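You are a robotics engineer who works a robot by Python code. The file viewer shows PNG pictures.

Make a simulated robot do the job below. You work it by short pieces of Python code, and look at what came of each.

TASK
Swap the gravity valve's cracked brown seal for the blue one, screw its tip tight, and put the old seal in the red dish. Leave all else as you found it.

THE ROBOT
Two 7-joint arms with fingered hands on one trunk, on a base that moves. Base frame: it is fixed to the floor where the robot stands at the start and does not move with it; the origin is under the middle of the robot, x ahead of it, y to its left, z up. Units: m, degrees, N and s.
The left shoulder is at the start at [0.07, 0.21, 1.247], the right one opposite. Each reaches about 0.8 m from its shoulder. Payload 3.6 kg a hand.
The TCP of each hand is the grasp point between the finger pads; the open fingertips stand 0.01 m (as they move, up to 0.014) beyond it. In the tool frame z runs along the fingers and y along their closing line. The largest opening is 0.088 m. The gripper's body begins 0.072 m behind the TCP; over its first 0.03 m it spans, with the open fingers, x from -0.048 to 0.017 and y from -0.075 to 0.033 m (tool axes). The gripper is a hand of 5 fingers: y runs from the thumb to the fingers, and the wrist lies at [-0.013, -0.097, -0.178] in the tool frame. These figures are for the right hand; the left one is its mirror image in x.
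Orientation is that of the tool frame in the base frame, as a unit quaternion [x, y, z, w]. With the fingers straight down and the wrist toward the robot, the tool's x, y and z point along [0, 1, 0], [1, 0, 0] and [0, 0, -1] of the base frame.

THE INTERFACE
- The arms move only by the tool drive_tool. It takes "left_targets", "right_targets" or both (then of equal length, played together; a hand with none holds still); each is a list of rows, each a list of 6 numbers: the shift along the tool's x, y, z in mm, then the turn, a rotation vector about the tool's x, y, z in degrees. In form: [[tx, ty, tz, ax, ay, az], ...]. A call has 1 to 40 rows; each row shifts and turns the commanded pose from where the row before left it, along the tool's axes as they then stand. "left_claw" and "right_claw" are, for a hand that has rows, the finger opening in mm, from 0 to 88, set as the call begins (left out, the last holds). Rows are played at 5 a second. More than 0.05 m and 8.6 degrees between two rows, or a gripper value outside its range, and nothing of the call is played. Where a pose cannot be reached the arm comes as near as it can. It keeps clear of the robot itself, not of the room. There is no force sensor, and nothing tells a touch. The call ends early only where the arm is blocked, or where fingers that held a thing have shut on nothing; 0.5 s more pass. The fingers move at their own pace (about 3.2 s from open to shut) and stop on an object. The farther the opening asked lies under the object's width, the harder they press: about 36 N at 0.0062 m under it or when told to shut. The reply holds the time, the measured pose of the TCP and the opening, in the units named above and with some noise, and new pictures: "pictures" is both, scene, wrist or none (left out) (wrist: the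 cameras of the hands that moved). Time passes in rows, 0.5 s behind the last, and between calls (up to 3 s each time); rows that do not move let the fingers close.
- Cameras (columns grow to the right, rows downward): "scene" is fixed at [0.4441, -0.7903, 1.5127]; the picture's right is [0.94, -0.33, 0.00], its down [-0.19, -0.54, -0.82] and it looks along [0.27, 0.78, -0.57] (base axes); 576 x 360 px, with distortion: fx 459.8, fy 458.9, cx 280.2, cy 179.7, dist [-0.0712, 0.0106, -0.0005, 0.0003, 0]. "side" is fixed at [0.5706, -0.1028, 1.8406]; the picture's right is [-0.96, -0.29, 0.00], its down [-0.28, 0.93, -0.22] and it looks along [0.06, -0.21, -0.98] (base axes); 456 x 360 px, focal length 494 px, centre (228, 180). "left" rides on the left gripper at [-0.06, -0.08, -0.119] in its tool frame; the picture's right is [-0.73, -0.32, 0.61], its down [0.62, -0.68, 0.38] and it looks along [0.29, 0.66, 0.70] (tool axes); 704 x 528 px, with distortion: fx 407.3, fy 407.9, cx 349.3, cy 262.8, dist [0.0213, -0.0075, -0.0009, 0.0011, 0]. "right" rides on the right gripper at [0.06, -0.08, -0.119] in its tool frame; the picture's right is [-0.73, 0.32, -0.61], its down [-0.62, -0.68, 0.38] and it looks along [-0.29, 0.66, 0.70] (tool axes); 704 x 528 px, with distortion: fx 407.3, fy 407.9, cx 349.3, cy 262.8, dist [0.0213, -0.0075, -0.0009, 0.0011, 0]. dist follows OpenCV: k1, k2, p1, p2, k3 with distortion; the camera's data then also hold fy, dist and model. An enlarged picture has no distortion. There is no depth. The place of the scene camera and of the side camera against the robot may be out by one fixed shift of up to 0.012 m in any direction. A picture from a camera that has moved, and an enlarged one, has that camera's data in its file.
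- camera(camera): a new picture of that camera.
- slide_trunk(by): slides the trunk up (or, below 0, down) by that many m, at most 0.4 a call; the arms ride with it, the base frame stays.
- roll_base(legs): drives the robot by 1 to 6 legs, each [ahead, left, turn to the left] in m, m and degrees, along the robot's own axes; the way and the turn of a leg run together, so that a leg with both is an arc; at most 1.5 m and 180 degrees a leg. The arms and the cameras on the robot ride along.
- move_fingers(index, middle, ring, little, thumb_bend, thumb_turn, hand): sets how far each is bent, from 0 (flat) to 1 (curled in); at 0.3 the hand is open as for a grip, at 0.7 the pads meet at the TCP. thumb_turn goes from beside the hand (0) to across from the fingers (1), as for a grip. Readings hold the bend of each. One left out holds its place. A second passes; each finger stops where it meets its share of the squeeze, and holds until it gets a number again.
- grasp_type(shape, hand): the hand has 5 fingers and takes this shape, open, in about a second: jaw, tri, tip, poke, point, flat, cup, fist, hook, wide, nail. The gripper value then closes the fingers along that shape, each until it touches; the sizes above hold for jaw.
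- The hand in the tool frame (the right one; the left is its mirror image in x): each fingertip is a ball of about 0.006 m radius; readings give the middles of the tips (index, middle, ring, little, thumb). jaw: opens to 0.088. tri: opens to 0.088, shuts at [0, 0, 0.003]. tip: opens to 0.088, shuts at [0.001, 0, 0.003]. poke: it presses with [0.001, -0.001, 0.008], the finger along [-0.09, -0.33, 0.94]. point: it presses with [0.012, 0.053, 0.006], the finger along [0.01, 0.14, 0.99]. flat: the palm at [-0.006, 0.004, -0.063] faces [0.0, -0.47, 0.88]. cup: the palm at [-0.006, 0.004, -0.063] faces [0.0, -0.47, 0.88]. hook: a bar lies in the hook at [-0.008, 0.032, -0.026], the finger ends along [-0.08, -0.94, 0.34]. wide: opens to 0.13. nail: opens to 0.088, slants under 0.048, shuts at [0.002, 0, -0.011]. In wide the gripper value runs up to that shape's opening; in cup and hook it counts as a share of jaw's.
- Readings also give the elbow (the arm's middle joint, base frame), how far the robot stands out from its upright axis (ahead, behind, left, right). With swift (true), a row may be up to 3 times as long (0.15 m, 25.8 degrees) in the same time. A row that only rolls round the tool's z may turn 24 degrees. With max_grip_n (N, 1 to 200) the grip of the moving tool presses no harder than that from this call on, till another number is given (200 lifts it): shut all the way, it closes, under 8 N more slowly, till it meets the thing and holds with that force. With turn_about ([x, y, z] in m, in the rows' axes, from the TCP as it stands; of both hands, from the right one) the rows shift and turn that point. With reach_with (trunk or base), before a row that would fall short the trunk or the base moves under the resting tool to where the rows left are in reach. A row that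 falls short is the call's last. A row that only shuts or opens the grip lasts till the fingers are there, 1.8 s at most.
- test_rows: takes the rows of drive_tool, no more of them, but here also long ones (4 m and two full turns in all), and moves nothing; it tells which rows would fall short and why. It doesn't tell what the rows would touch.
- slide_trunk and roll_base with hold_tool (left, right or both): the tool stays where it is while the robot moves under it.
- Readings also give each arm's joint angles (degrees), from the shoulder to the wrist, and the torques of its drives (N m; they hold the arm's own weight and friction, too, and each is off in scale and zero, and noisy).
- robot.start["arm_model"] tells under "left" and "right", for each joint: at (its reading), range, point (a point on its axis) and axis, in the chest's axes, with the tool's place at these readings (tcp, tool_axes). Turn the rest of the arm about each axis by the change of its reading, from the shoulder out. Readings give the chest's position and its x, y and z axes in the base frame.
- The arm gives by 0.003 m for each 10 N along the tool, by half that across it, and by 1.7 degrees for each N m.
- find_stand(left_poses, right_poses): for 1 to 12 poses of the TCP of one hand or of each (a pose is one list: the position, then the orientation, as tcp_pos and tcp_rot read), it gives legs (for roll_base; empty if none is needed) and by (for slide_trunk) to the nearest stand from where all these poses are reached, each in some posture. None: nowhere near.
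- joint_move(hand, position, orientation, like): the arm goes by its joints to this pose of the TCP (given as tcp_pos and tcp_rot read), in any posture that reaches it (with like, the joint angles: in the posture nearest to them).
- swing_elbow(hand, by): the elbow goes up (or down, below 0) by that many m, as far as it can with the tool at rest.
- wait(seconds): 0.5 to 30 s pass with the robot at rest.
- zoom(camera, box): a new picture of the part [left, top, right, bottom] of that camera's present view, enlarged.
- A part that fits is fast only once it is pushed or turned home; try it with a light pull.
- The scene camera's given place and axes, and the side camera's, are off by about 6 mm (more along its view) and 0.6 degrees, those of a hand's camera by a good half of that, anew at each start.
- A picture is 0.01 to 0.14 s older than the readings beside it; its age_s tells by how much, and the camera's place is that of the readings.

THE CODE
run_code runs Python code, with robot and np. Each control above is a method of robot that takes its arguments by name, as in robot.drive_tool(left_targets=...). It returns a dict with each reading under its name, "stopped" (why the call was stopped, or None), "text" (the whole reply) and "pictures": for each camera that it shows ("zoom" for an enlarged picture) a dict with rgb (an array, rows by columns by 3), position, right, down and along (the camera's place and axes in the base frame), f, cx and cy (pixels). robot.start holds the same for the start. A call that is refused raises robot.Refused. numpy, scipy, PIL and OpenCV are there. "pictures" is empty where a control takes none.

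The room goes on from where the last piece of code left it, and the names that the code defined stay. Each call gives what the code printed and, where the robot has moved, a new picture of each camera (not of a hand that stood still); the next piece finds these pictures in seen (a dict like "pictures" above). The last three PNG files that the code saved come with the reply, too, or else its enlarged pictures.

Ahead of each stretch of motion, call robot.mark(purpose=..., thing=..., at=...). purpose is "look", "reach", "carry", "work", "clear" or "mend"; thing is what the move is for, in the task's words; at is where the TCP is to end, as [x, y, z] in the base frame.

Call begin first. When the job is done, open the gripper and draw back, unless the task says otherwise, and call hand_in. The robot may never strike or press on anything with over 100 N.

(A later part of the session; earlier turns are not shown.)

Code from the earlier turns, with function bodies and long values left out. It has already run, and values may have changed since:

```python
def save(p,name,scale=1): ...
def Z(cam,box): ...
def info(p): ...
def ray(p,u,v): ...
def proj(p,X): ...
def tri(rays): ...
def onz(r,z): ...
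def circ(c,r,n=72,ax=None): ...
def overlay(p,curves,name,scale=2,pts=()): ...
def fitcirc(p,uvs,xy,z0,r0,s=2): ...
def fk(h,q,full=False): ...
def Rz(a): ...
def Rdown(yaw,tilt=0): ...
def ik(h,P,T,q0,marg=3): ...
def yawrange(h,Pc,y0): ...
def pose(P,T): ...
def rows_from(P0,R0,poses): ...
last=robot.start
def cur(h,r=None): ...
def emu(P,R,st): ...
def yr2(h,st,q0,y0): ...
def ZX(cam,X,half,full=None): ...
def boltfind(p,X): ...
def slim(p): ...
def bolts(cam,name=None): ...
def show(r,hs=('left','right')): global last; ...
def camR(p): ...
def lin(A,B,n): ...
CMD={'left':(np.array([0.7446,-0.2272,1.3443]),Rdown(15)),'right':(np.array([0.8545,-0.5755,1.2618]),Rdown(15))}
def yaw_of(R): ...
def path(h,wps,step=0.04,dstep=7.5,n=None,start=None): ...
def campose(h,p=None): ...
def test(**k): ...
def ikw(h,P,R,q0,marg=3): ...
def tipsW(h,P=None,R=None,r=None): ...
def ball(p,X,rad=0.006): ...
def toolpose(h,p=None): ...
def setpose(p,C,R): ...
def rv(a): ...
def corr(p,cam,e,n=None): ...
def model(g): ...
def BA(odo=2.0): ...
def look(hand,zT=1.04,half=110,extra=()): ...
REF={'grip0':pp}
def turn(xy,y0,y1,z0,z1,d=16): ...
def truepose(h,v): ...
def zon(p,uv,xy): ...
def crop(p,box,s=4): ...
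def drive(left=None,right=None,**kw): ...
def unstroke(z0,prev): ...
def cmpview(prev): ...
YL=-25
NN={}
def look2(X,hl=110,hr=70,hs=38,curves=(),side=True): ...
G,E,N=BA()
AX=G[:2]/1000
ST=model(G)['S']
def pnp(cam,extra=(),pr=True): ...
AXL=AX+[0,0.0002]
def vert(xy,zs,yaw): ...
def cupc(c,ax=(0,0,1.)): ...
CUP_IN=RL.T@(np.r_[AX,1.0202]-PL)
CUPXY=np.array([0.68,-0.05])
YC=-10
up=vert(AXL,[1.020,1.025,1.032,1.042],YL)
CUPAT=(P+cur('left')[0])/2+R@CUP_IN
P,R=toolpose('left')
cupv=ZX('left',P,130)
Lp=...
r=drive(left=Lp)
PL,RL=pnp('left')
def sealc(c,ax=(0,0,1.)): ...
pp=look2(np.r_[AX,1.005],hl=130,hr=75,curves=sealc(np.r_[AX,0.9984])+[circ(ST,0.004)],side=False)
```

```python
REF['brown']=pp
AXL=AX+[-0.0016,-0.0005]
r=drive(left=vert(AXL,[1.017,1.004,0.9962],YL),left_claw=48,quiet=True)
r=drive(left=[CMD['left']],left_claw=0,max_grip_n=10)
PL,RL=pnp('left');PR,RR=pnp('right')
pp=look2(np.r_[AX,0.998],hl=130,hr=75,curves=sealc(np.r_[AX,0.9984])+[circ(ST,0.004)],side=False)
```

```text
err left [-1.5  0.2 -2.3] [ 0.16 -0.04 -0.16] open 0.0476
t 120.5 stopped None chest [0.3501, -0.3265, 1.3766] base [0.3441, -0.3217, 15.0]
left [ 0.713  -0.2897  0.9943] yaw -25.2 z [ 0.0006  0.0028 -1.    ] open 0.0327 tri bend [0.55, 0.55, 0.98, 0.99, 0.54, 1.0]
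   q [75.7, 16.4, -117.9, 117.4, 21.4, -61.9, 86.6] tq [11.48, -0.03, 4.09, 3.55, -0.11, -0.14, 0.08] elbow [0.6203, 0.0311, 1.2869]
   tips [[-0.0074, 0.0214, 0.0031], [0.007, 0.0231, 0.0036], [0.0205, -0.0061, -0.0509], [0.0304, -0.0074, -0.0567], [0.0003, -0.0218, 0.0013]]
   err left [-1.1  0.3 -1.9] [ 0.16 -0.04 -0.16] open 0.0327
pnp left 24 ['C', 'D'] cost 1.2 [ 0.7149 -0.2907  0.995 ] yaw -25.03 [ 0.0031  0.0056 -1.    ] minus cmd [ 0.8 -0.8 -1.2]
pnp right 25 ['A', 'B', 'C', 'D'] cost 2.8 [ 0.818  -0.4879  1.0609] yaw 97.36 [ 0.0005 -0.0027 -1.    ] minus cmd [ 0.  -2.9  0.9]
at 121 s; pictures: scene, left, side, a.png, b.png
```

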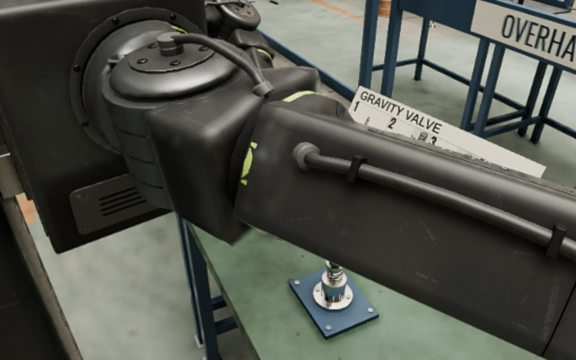

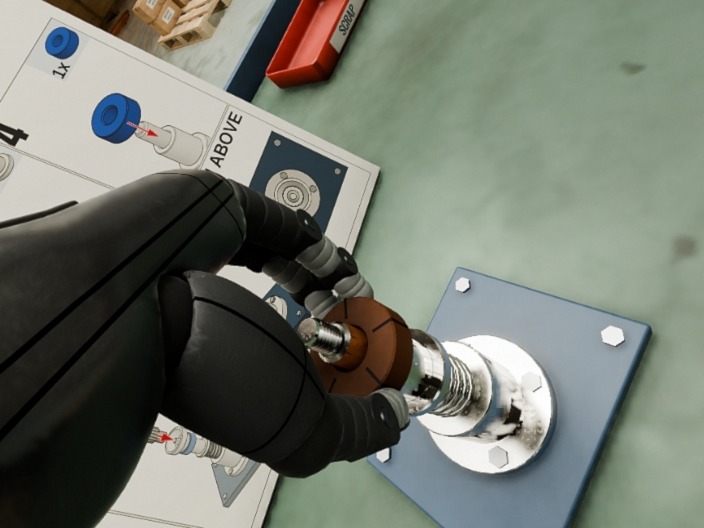

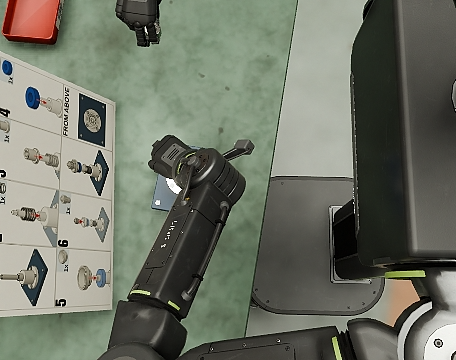

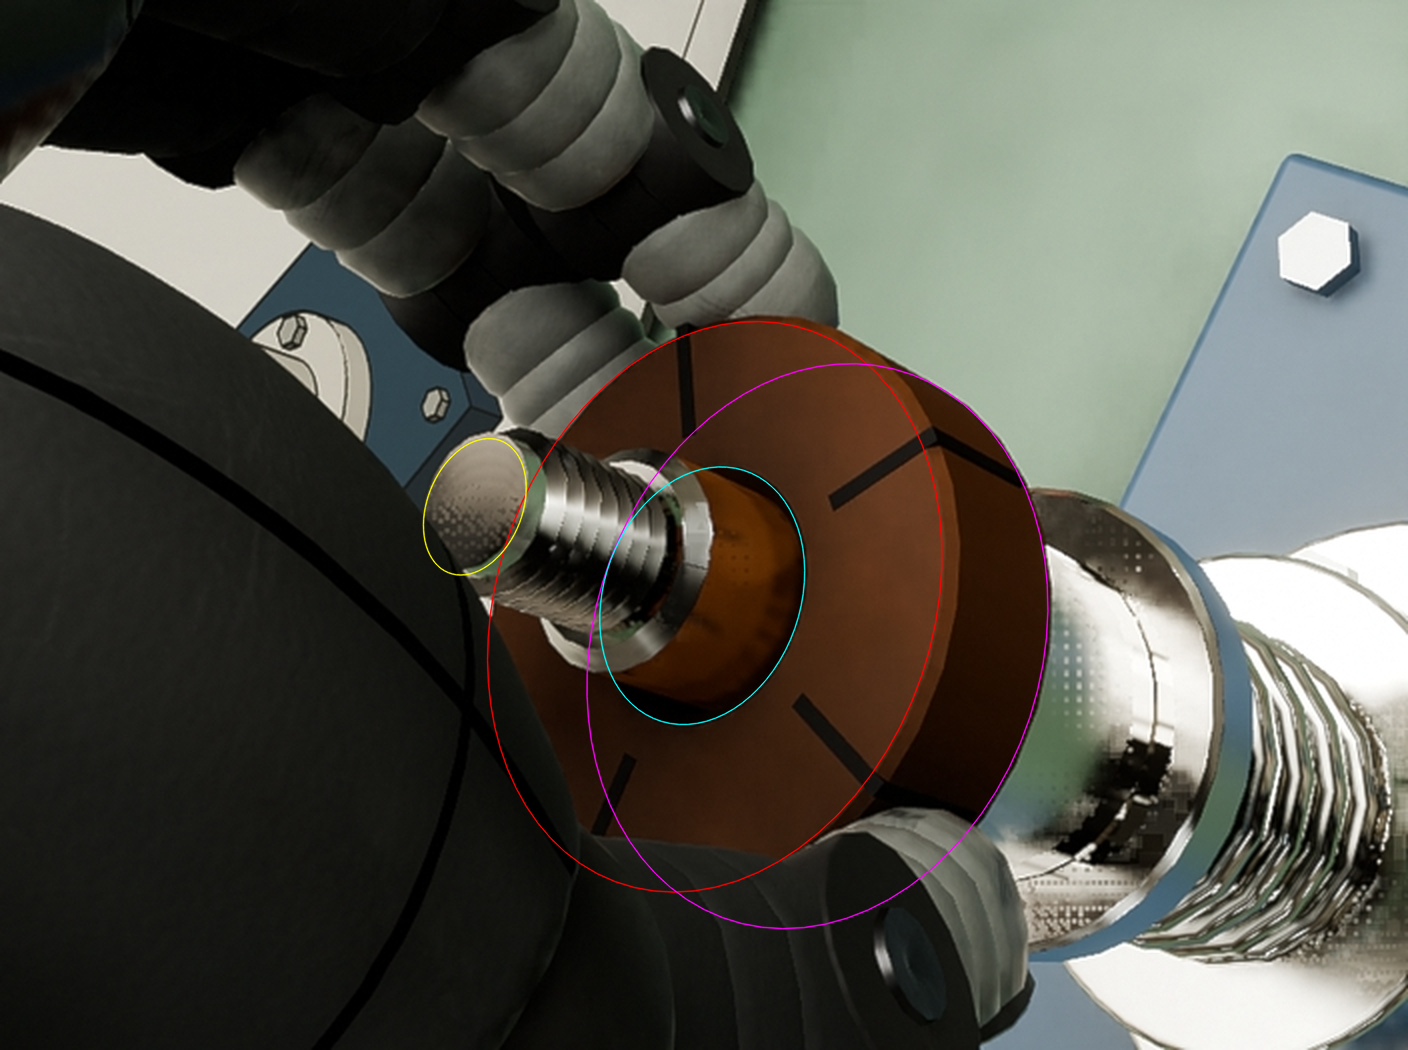

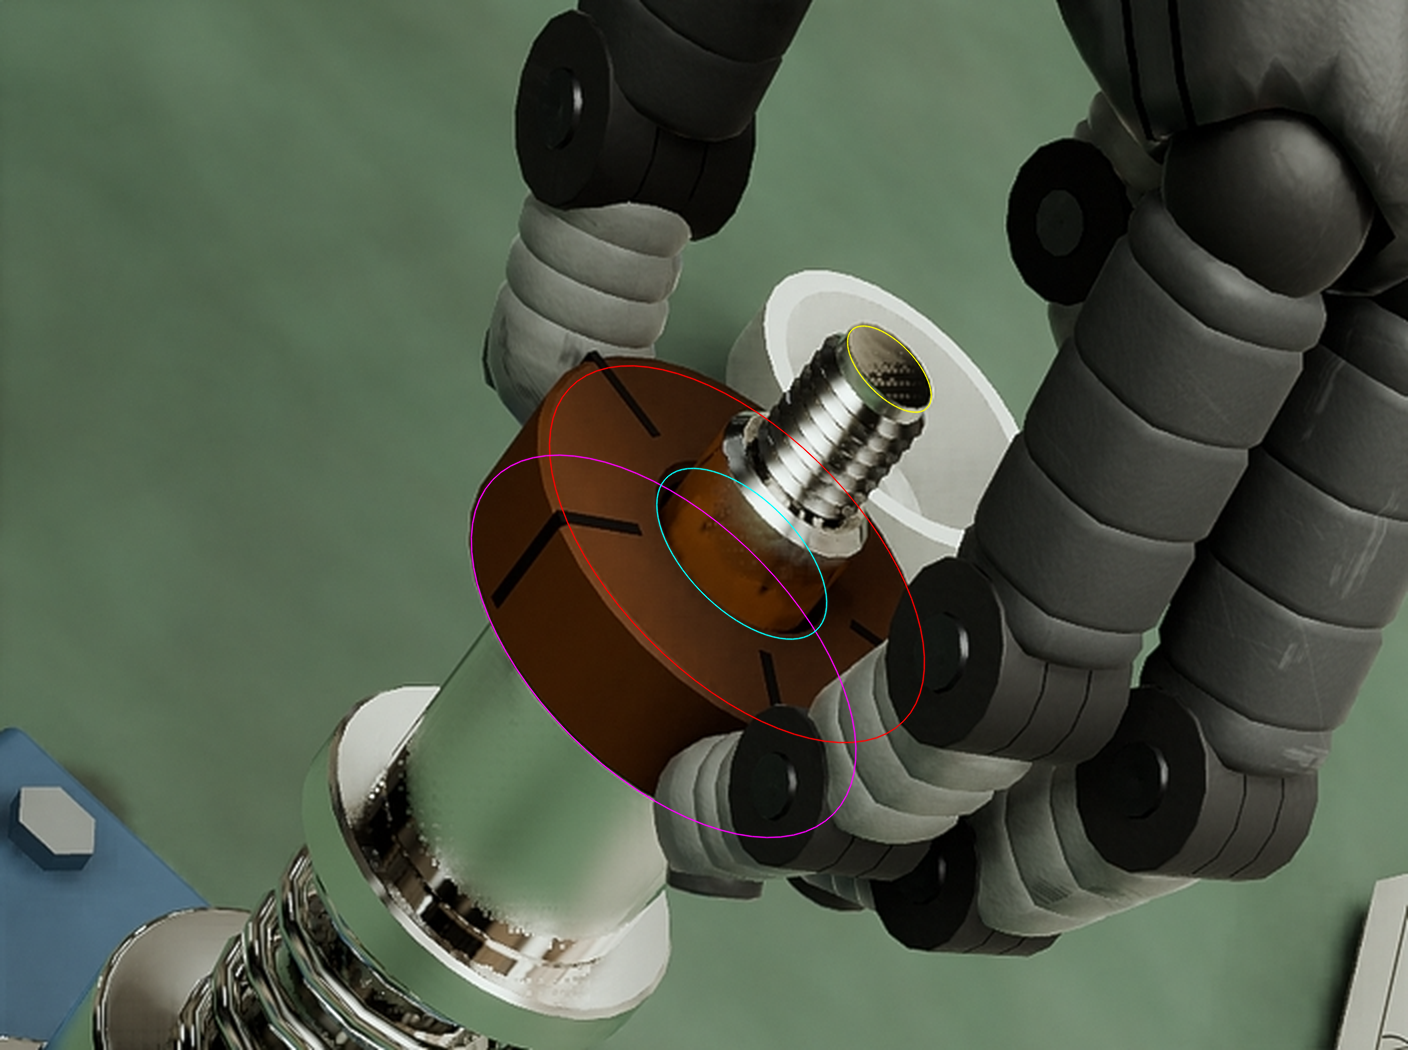

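```python
SEAL_IN=RL.T@(np.r_[AX,0.9986]-PL);print(SEAL_IN)
OLDXY=np.array([0.625,-0.395]);YO=-50
up=vert(AXL+[0.0002,0.0004],[0.999,1.004,1.011,1.020,1.031],YL)
Lp=up+path('left',[(np.r_[AXL+[-0.003,-0.003],1.046],Rdown(YL-2)),([0.665,-0.35,1.035],Rdown(-38)),([0.628,-0.392,0.95],Rdown(-48)),(np.r_[OLDXY,0.877],Rdown(YO))],start=up[-1],step=0.035)
print(len(Lp),test(left=Lp))
q=np.array(last['left_joint angles'])
for P,R in Lp[4::2]+[Lp[-1]]:
    q,e,el=ikw('left',P,R,q);print(P,np.round(q),round(e,1),'el',el,'wrist',P+R@[0.013,-0.097,-0.178])
for y in(50,70,90):
    q,e,el=ikw('right',np.r_[OLDXY,0.87],Rdown(y),[60,50,-96,132,28,-55,50]);print(y,np.round(q),e,el)
```

```text
[ 0.0015  0.0002 -0.0036]
14 every row is in reach
[ 0.7143 -0.2896  1.031 ] [  80.   17. -115.  120.   27.  -63.   85.] 0.0 el [0.6264 0.0362 1.3129] wrist [ 0.6319 -0.2368  1.209 ]
[ 0.6929 -0.3153  1.0434] [  81.   14. -115.  122.   29.  -63.   83.] 0.0 el [0.6349 0.0216 1.3196] wrist [ 0.6174 -0.253   1.2214]
[ 0.6528 -0.3642  1.0224] [  77.    5. -117.  121.   25.  -63.   82.] 0.0 el [ 0.6444 -0.0211  1.2961] wrist [ 0.5875 -0.2913  1.2004]
[ 0.629  -0.3909  0.9585] [  69.    0. -123.  111.   17.  -57.   80.] 0.0 el [ 0.6351 -0.0503  1.2526] wrist [ 0.5725 -0.311   1.1365]
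[ 0.6252 -0.3948  0.8929] [  61.   -1. -128.  100.   10.  -49.   79.] 0.0 el [ 0.617  -0.0624  1.2152] wrist [ 0.5722 -0.3126  1.0709]
[ 0.625 -0.395  0.877] [  59.   -2. -129.   96.    8.  -47.   79.] 0.0 el [ 0.6117 -0.0655  1.2065] wrist [ 0.5726 -0.3123  1.055 ]
50 [  27.   57. -100.  120.  -21.  -45.   76.] 0.006067802620282216 [ 0.608  -0.7205  1.2069]
70 [  31.   59. -100.  118.   -8.  -29.   52.] 0.005072327794115989 [ 0.6175 -0.7254  1.2218]
90 [  49.   57. -117.  115.   11.  -17.   28.] 0.002993889276848341 [ 0.6597 -0.707   1.2451]
at 121 s; pictures: scene, side
```

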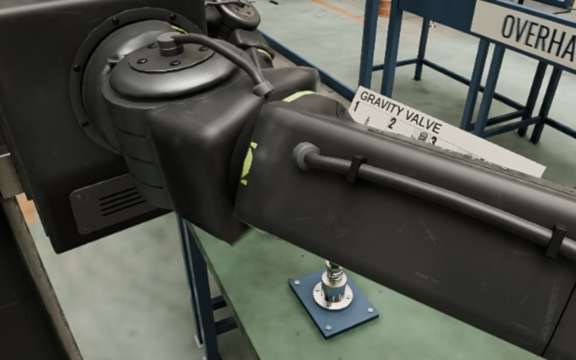

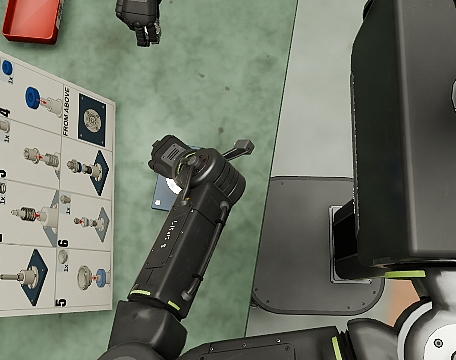

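```python
robot.mark(purpose='carry',thing="the cracked brown seal",at=[0.625,-0.395,0.870])
r=drive(left=Lp)
NN['left']=None;P,R=toolpose('left');PR,RR=pnp('right');print(P)
pp=look2(P,hl=130,hr=65,curves=sealc(P+R@SEAL_IN,-R[:,2]),side=False)
p=ZX('right',np.r_[AX,0.99],75);overlay(corr(p,'right',E['right'],NN['right']),[circ(ST,0.004),circ(np.r_[AX,0.9864],0.013)],'c.png');REF['bare']=corr(p,'right',E['right'],NN['right'])
```

```text
t 123.9 stopped None chest [0.3491, -0.3256, 1.3755] base [0.3441, -0.3217, 15.0]
left [ 0.6247 -0.3938  0.8758] yaw -50.0 z [-0.0032  0.0031 -1.    ] open 0.0312 tri bend [0.56, 0.55, 1.0, 1.0, 0.55, 1.0]
   q [47.9, 6.0, -115.7, 97.5, 8.6, -49.7, 60.9] tq [8.63, -2.9, 3.85, 4.29, -0.27, 0.11, 0.09] elbow [0.5718, -0.0429, 1.1638]
   tips [[-0.0075, 0.021, 0.0029], [0.0085, 0.0218, 0.0048], [0.0206, -0.0037, -0.0554], [0.0307, -0.0051, -0.0595], [0.0003, -0.0218, 0.0013]]
   err left [-0.3  1.2 -1.2] [ 0.18  0.19 -0.01] open 0.0312
pnp right 26 ['A', 'B', 'C', 'D'] cost 2.8 [ 0.8175 -0.4877  1.061 ] yaw 97.36 [ 0.0008 -0.0027 -1.    ] minus cmd [-0.5 -2.7  1. ]
[ 0.627  -0.3955  0.8769]
at 124 s; pictures: scene, left, side, a.png, b.png, c.png
```

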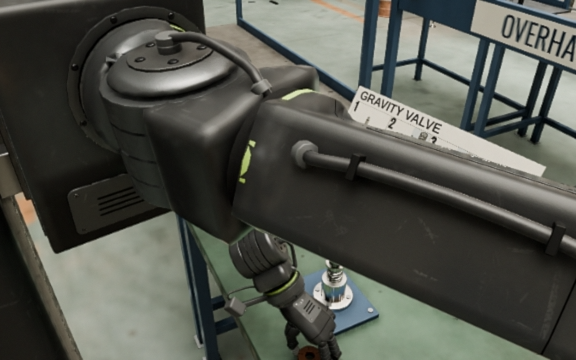

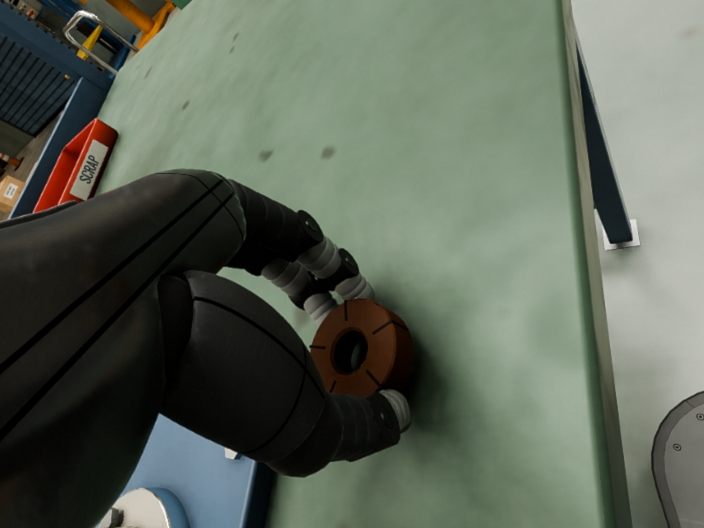

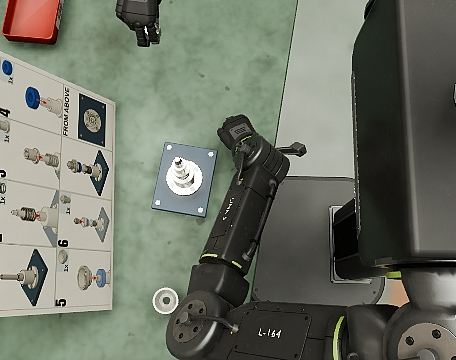

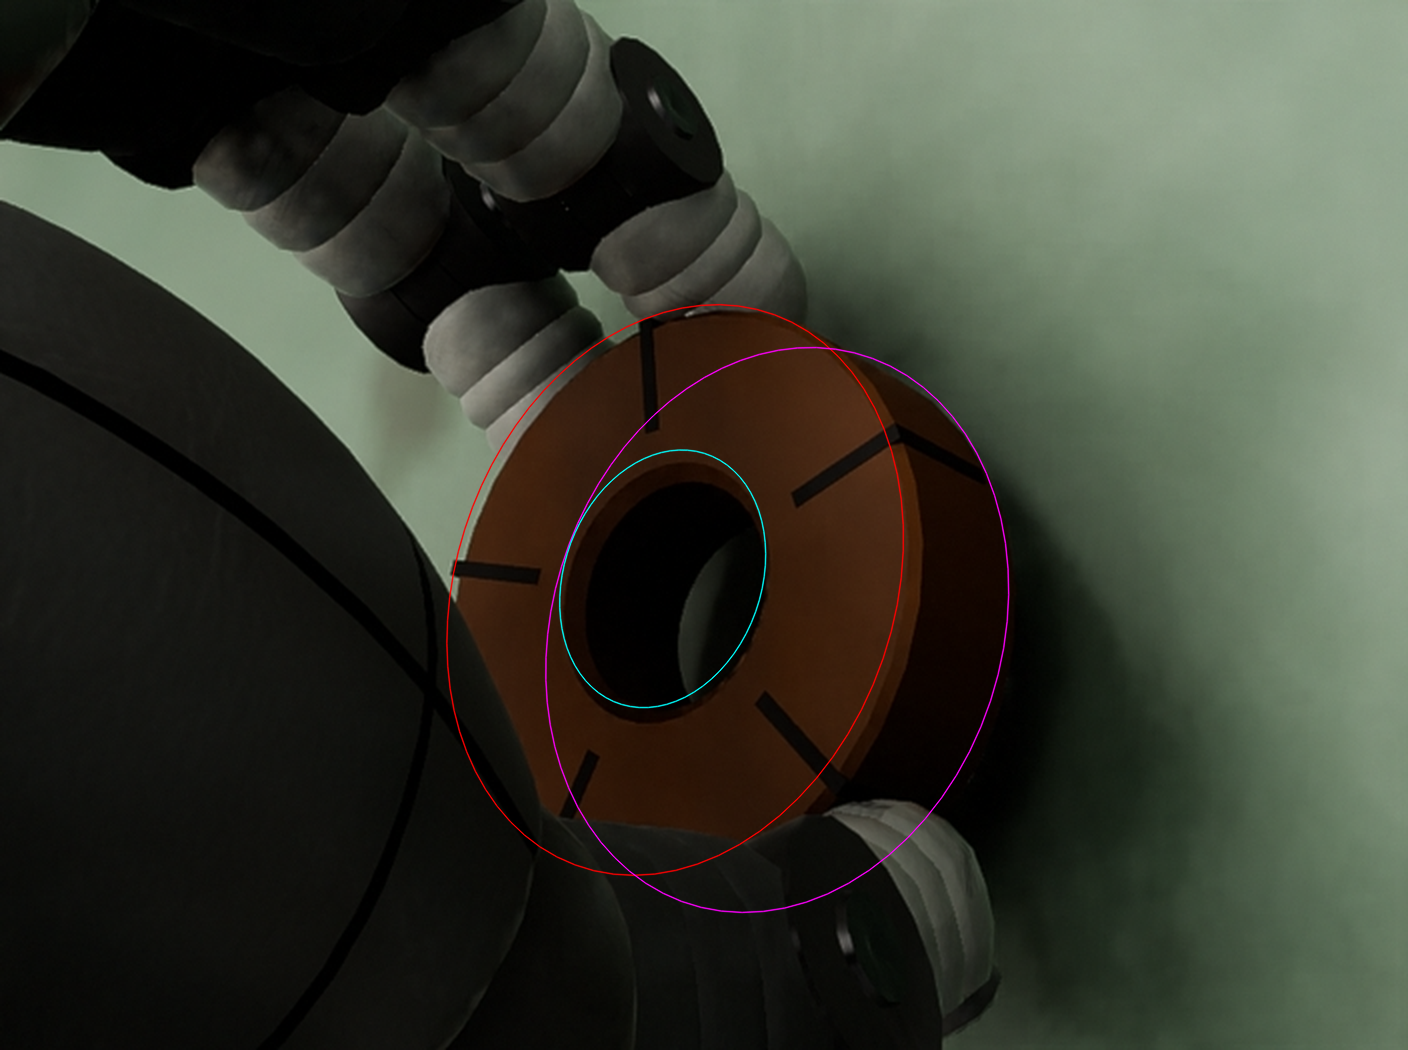

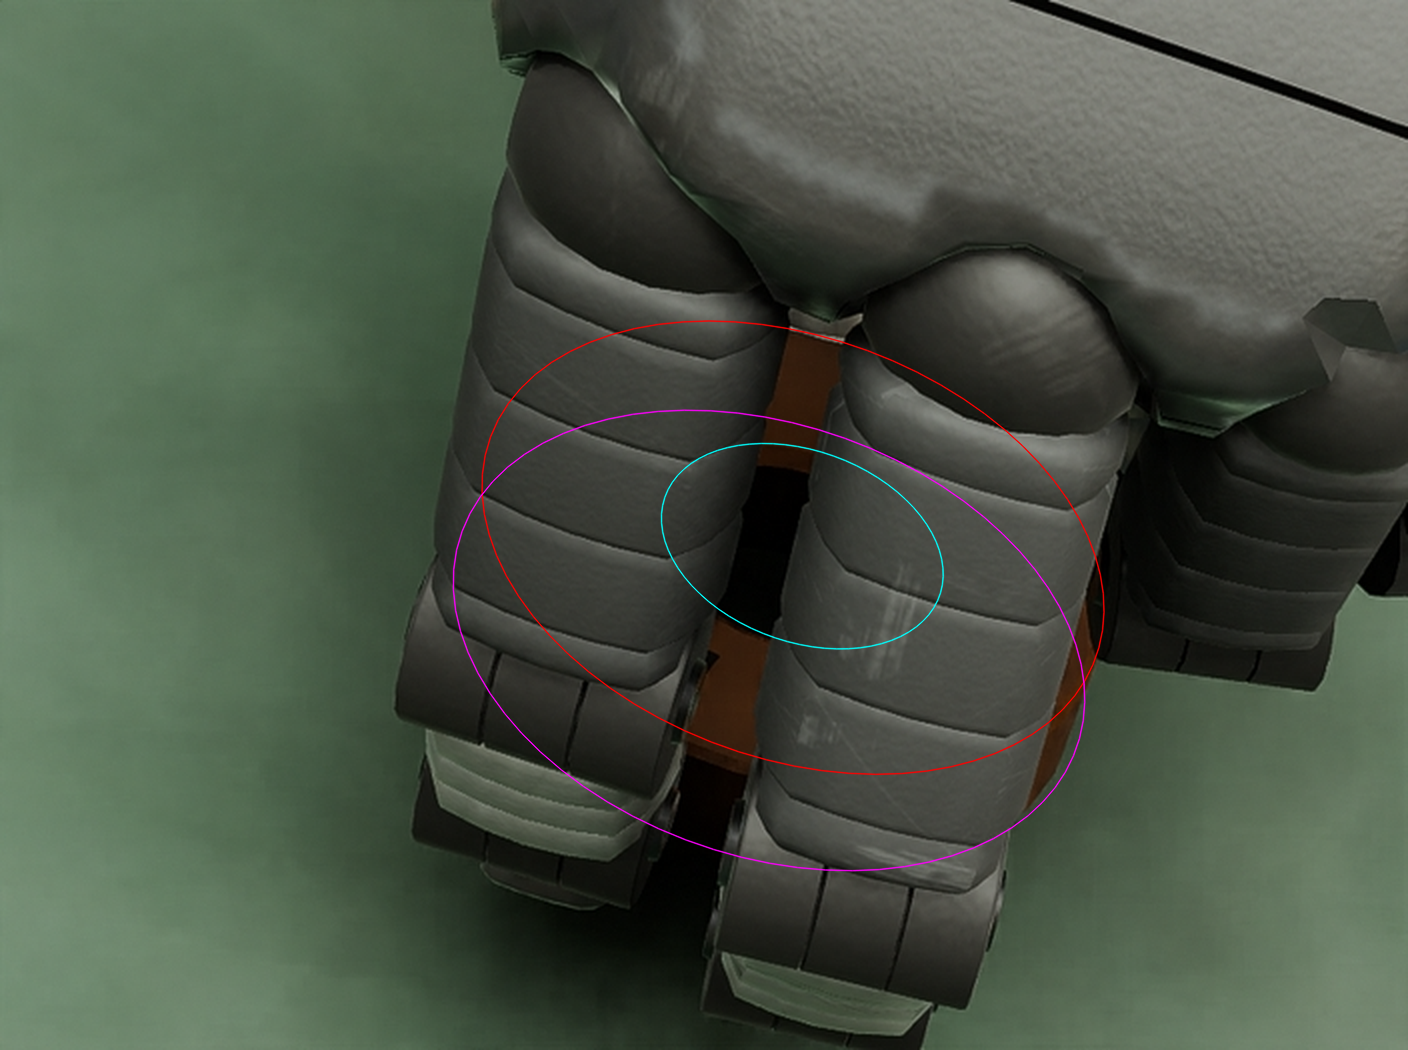

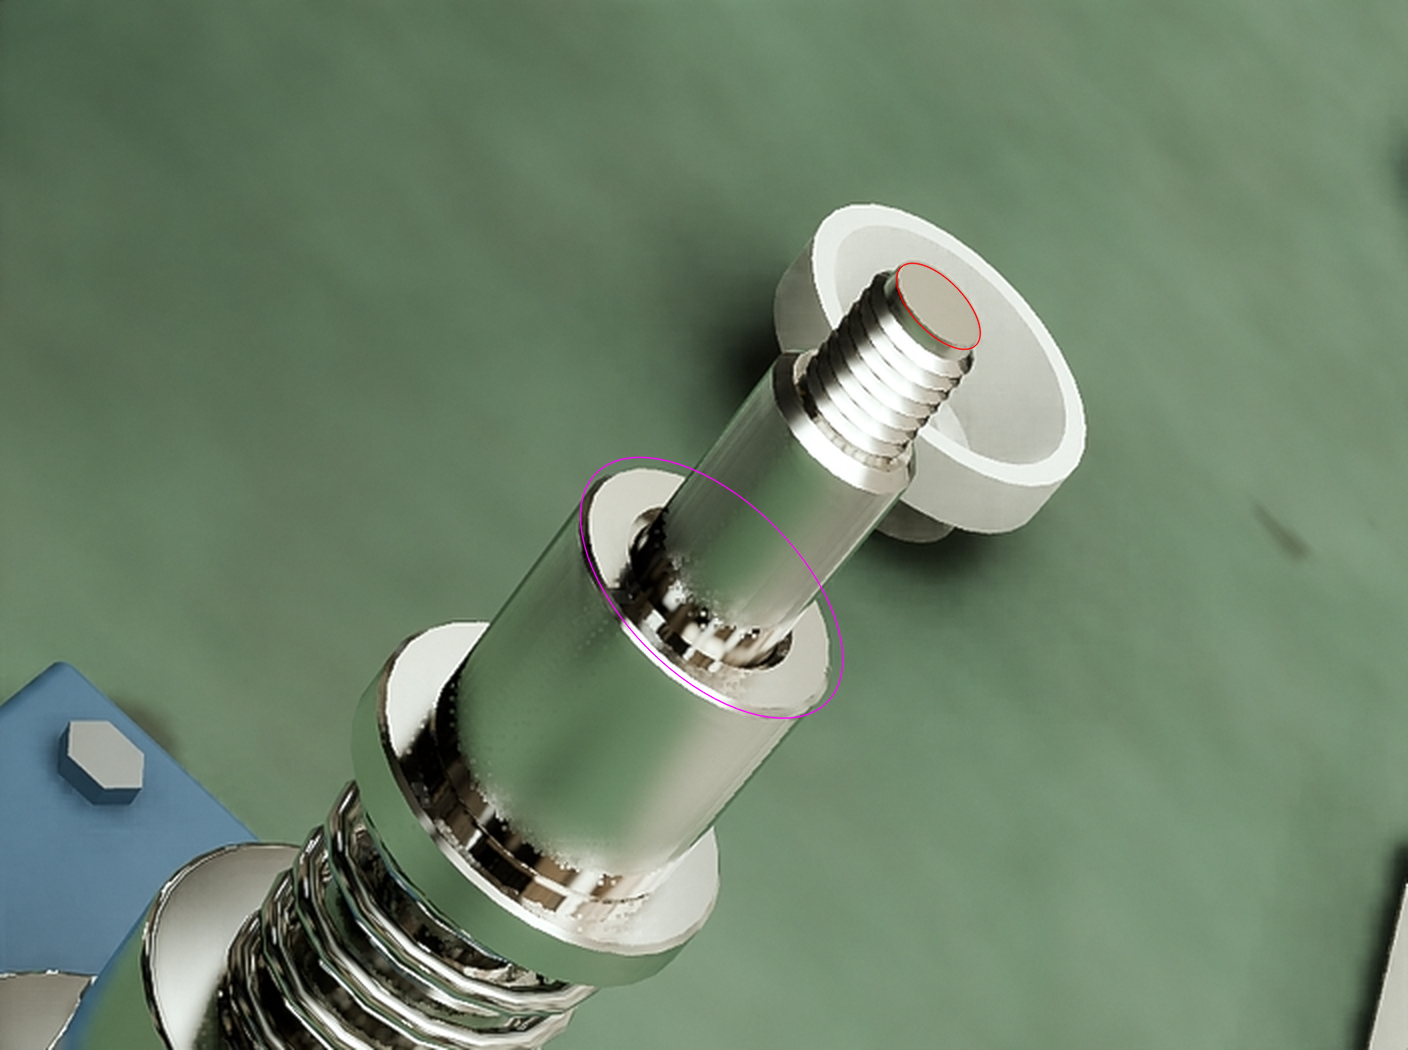

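```python
cs=corr(ZX('side',CUPAT,38),'side',E['side']);overlay(cs,cupc(CUPAT),'c.png')
BL=np.array([0.7062,0.1592]);YB=15
st=(np.r_[OLDXY,0.8705],Rdown(YO))
Lp=path('left',[(np.r_[OLDXY,0.91],Rdown(YO)),([0.635,-0.355,1.01],Rdown(-43)),([0.66,-0.25,1.055],Rdown(-30)),([0.695,0.03,1.0],Rdown(0)),(np.r_[BL+[0,-0.008],0.925],Rdown(YB-1)),(np.r_[BL,0.897],Rdown(YB))],step=0.043,start=st)
t=test(left=[st]+Lp);print(len(Lp),t);assert 'short' not in t
r=drive(left=vert(OLDXY,[0.8725,0.8705],YO),quiet=True)
robot.mark(purpose='clear',thing="the cracked brown seal",at=[0.625,-0.395,0.91])
r=drive(left=[CMD['left']],left_claw=52,quiet=True)
robot.mark(purpose='reach',thing="the blue seal",at=[0.706,0.159,0.870])
r=drive(left=Lp)
NN['left']=None;P,R=toolpose('left');PR,RR=pnp('right');print(P)
tw=tipsW('left',P,R)[[0,1,4]]
pp=look2(np.r_[BL,0.88],hl=150,hr=55,curves=sealc(np.r_[BL,0.872]),side=False)
overlay(pp['right'],sealc(np.r_[BL,0.872])+[ball(pp['right'],X) for X in tw],'b.png')
```

```text
19 every row is in reach
   err left [0.6 0.5 0.2] [ 0.25 -0.03 -0.01] open 0.0325
   err left [ 0.5  0.3 -0.1] [ 0.25 -0.03 -0.01] open 0.0525
t 130.9 stopped None chest [0.3506, -0.3239, 1.3782] base [0.3441, -0.3217, 15.0]
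left [0.7072 0.1588 0.8991] yaw 14.7 z [-0.0016  0.0012 -1.    ] open 0.0513 tri bend [0.47, 0.46, 0.95, 0.96, 0.47, 1.0]
   q [52.7, 66.0, -99.9, 90.3, 15.9, -24.3, 79.2] tq [8.93, 6.36, 4.2, 1.98, -0.21, -0.16, 0.13] elbow [0.403, 0.1858, 1.2834]
   tips [[-0.0087, 0.0328, 0.004], [0.0074, 0.0324, 0.0027], [0.0215, -0.005, -0.0471], [0.0308, -0.0075, -0.0516], [-0.0004, -0.0326, 0.0016]]
   err left [ 1.  -0.4  2.1] [ 0.07  0.09 -0.3 ] open 0.0513
pnp right 27 ['A', 'B', 'C', 'D'] cost 1.4 [ 0.8174 -0.4868  1.0614] yaw 97.34 [ 0.0006 -0.0044 -1.    ] minus cmd [-0.6 -1.8  1.4]
[0.7095 0.1601 0.8982]
at 131 s; pictures: scene, left, side, c.png, a.png, b.png
```

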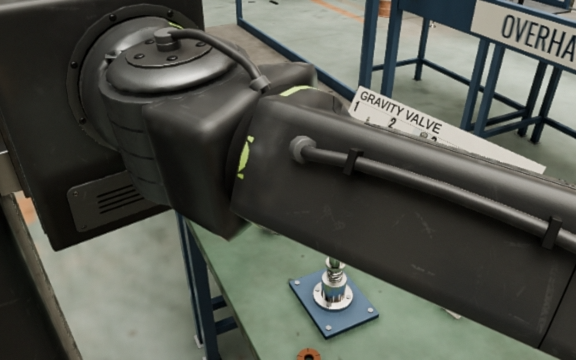

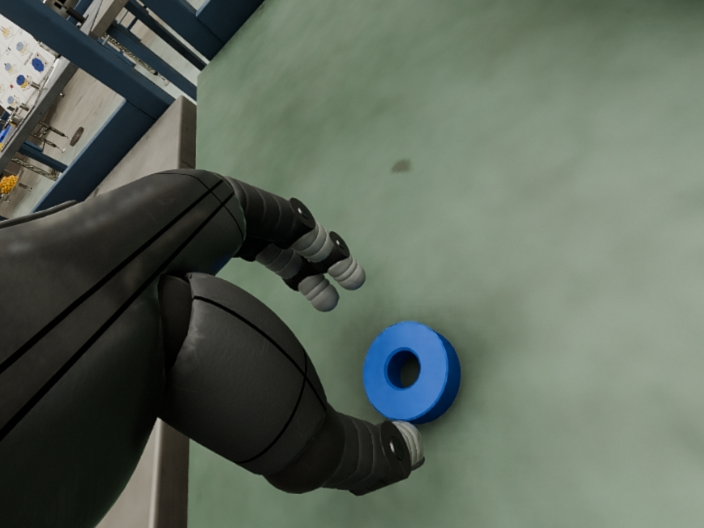

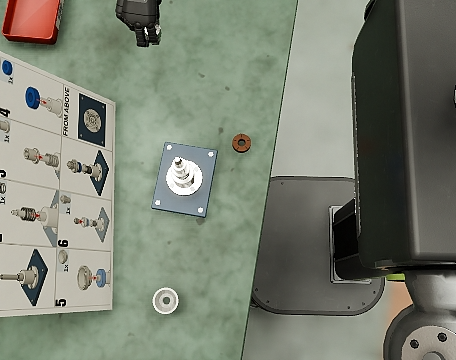

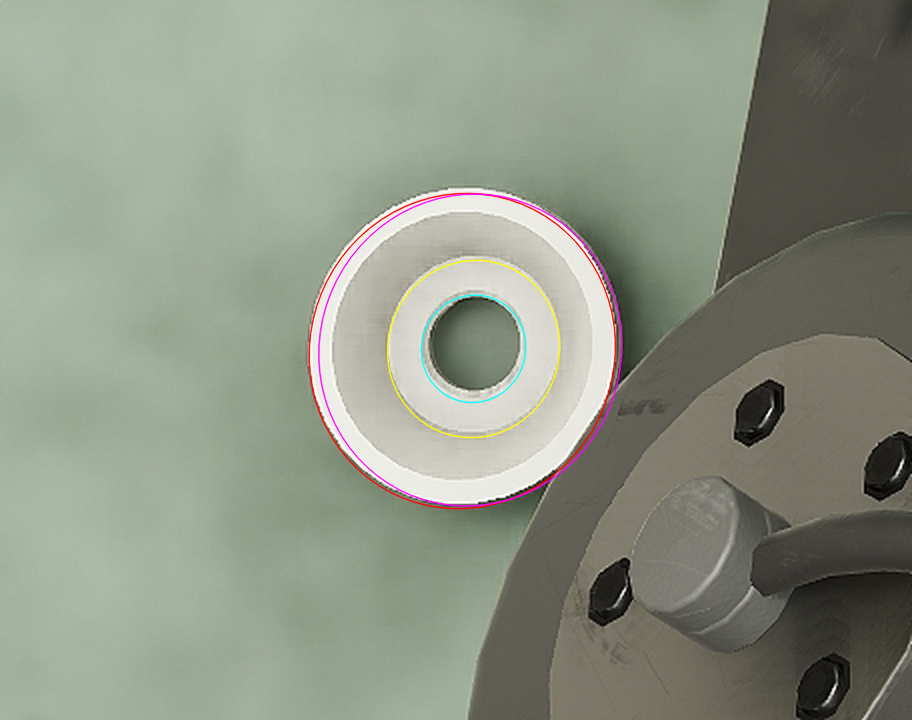

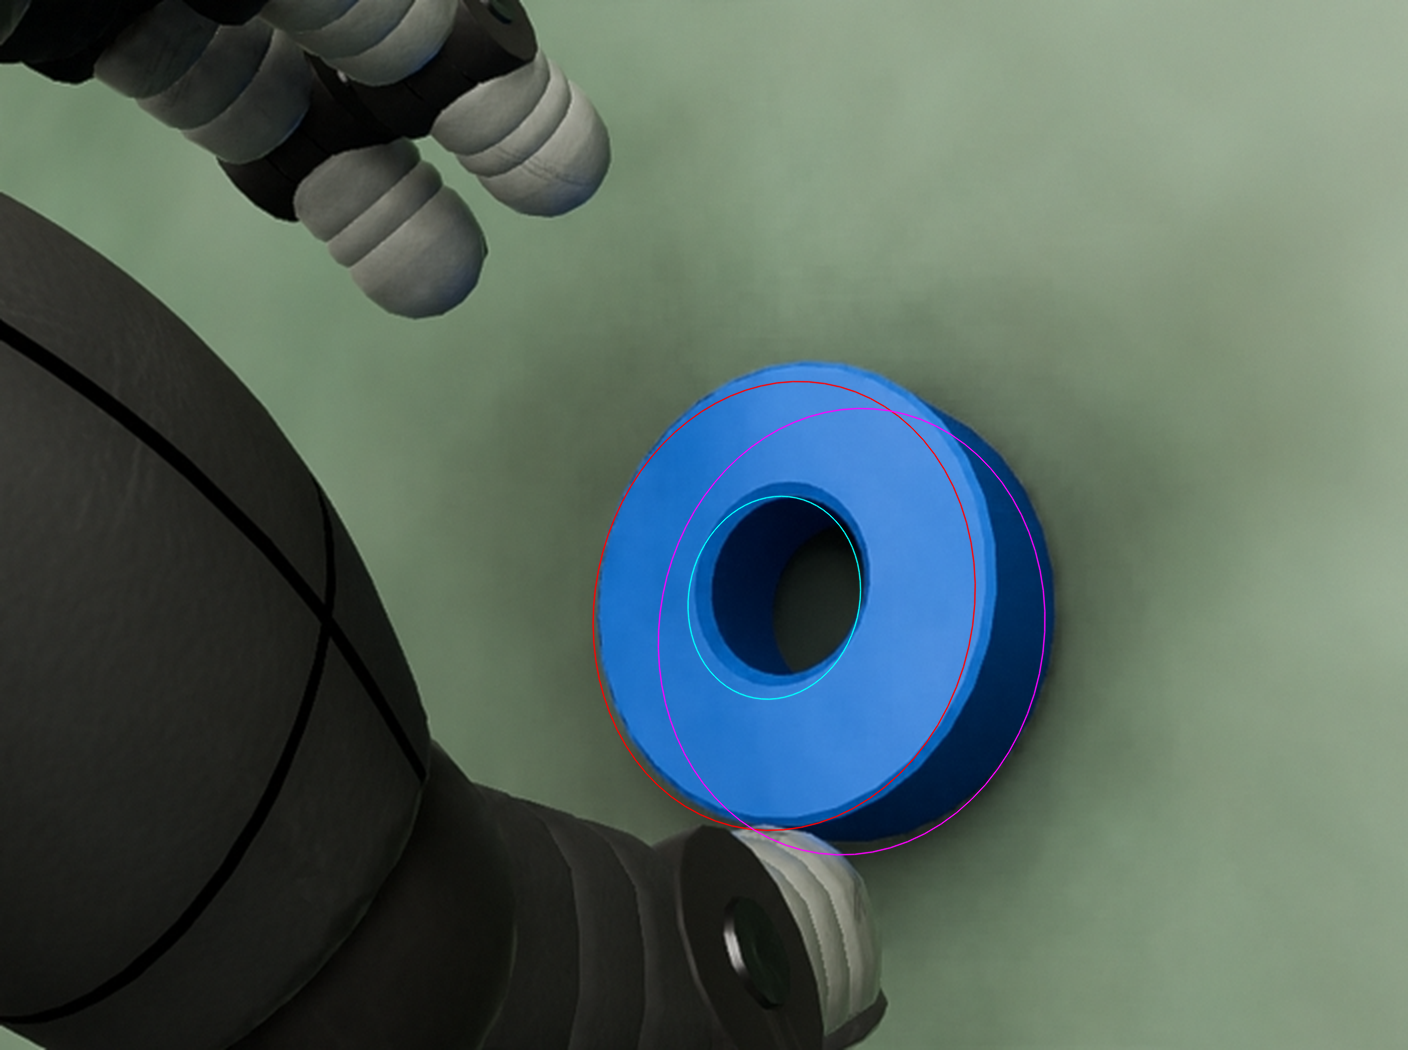

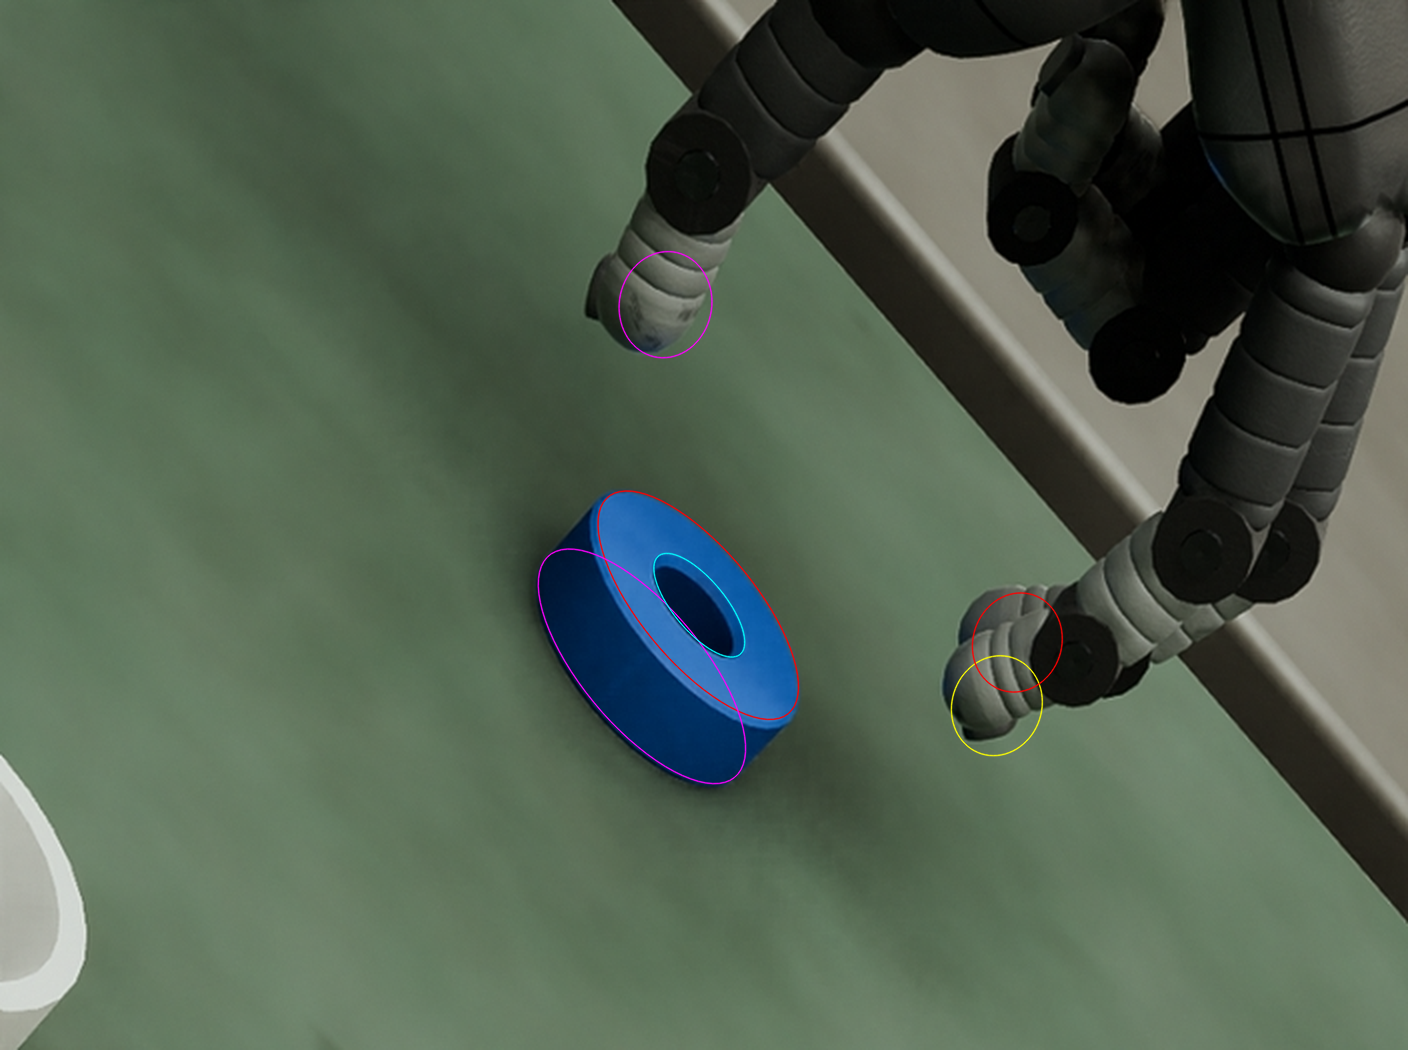

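```python
X=onz(ray(pp['left'],782/2,583/2),P[2]-0.0266);d=X-P;print(d)
BXY=CMD['left'][0][:2]+d[:2]
r=drive(left=vert(BXY,[0.888,0.876,0.870,0.8684],YB),left_claw=48,quiet=True);print(r['left_joint torques'],r['left_fingertips'])
r=drive(left=[CMD['left']],left_claw=0,max_grip_n=10)
NN['left']=None;P,R=toolpose('left');PR,RR=pnp('right');print(P)
pp=look2(np.r_[BL,0.872],hl=130,hr=55,curves=sealc(P+R@[0,0,-0.0022],-R[:,2]),side=False)
```

```text
[-0.0024 -0.0019 -0.0266]
   err left [0.5 1.3 0.8] [0.   0.   0.11] open 0.0474
[7.18, 6.03, 2.5, 1.11, 0.13, -0.2, 0.07] [[-0.0082, 0.0289, 0.0029], [0.0072, 0.0301, 0.0032], [0.0215, -0.005, -0.0471], [0.0308, -0.0075, -0.0516], [0.0004, -0.0296, 0.0019]]
t 134.0 stopped None chest [0.3485, -0.3229, 1.3782] base [0.3441, -0.3217, 15.0]
left [0.704  0.1582 0.8693] yaw 15.1 z [-0.0028 -0.0004 -1.    ] open 0.0315 tri bend [0.58, 0.58, 0.99, 1.0, 0.55, 1.0]
   q [47.2, 62.8, -96.8, 85.1, 10.8, -22.4, 83.3] tq [8.17, 6.32, 2.29, 1.41, 0.04, -0.3, -0.04] elbow [0.4043, 0.1781, 1.2611]
   tips [[-0.0067, 0.0187, 0.0034], [0.0073, 0.0201, 0.003], [0.0215, -0.0058, -0.0502], [0.0305, -0.0062, -0.0558], [0.0003, -0.0242, 0.0027]]
   err left [0.2 0.9 0.9] [-0.02  0.16  0.11] open 0.0315
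pnp right 28 ['A', 'B', 'C', 'D'] cost 1.9 [ 0.8174 -0.4872  1.0615] yaw 97.34 [ 0.0008 -0.0039 -1.    ] minus cmd [-0.6 -2.2  1.5]
[0.7043 0.1595 0.8703]
at 134 s; pictures: scene, left, side, a.png, b.png
```

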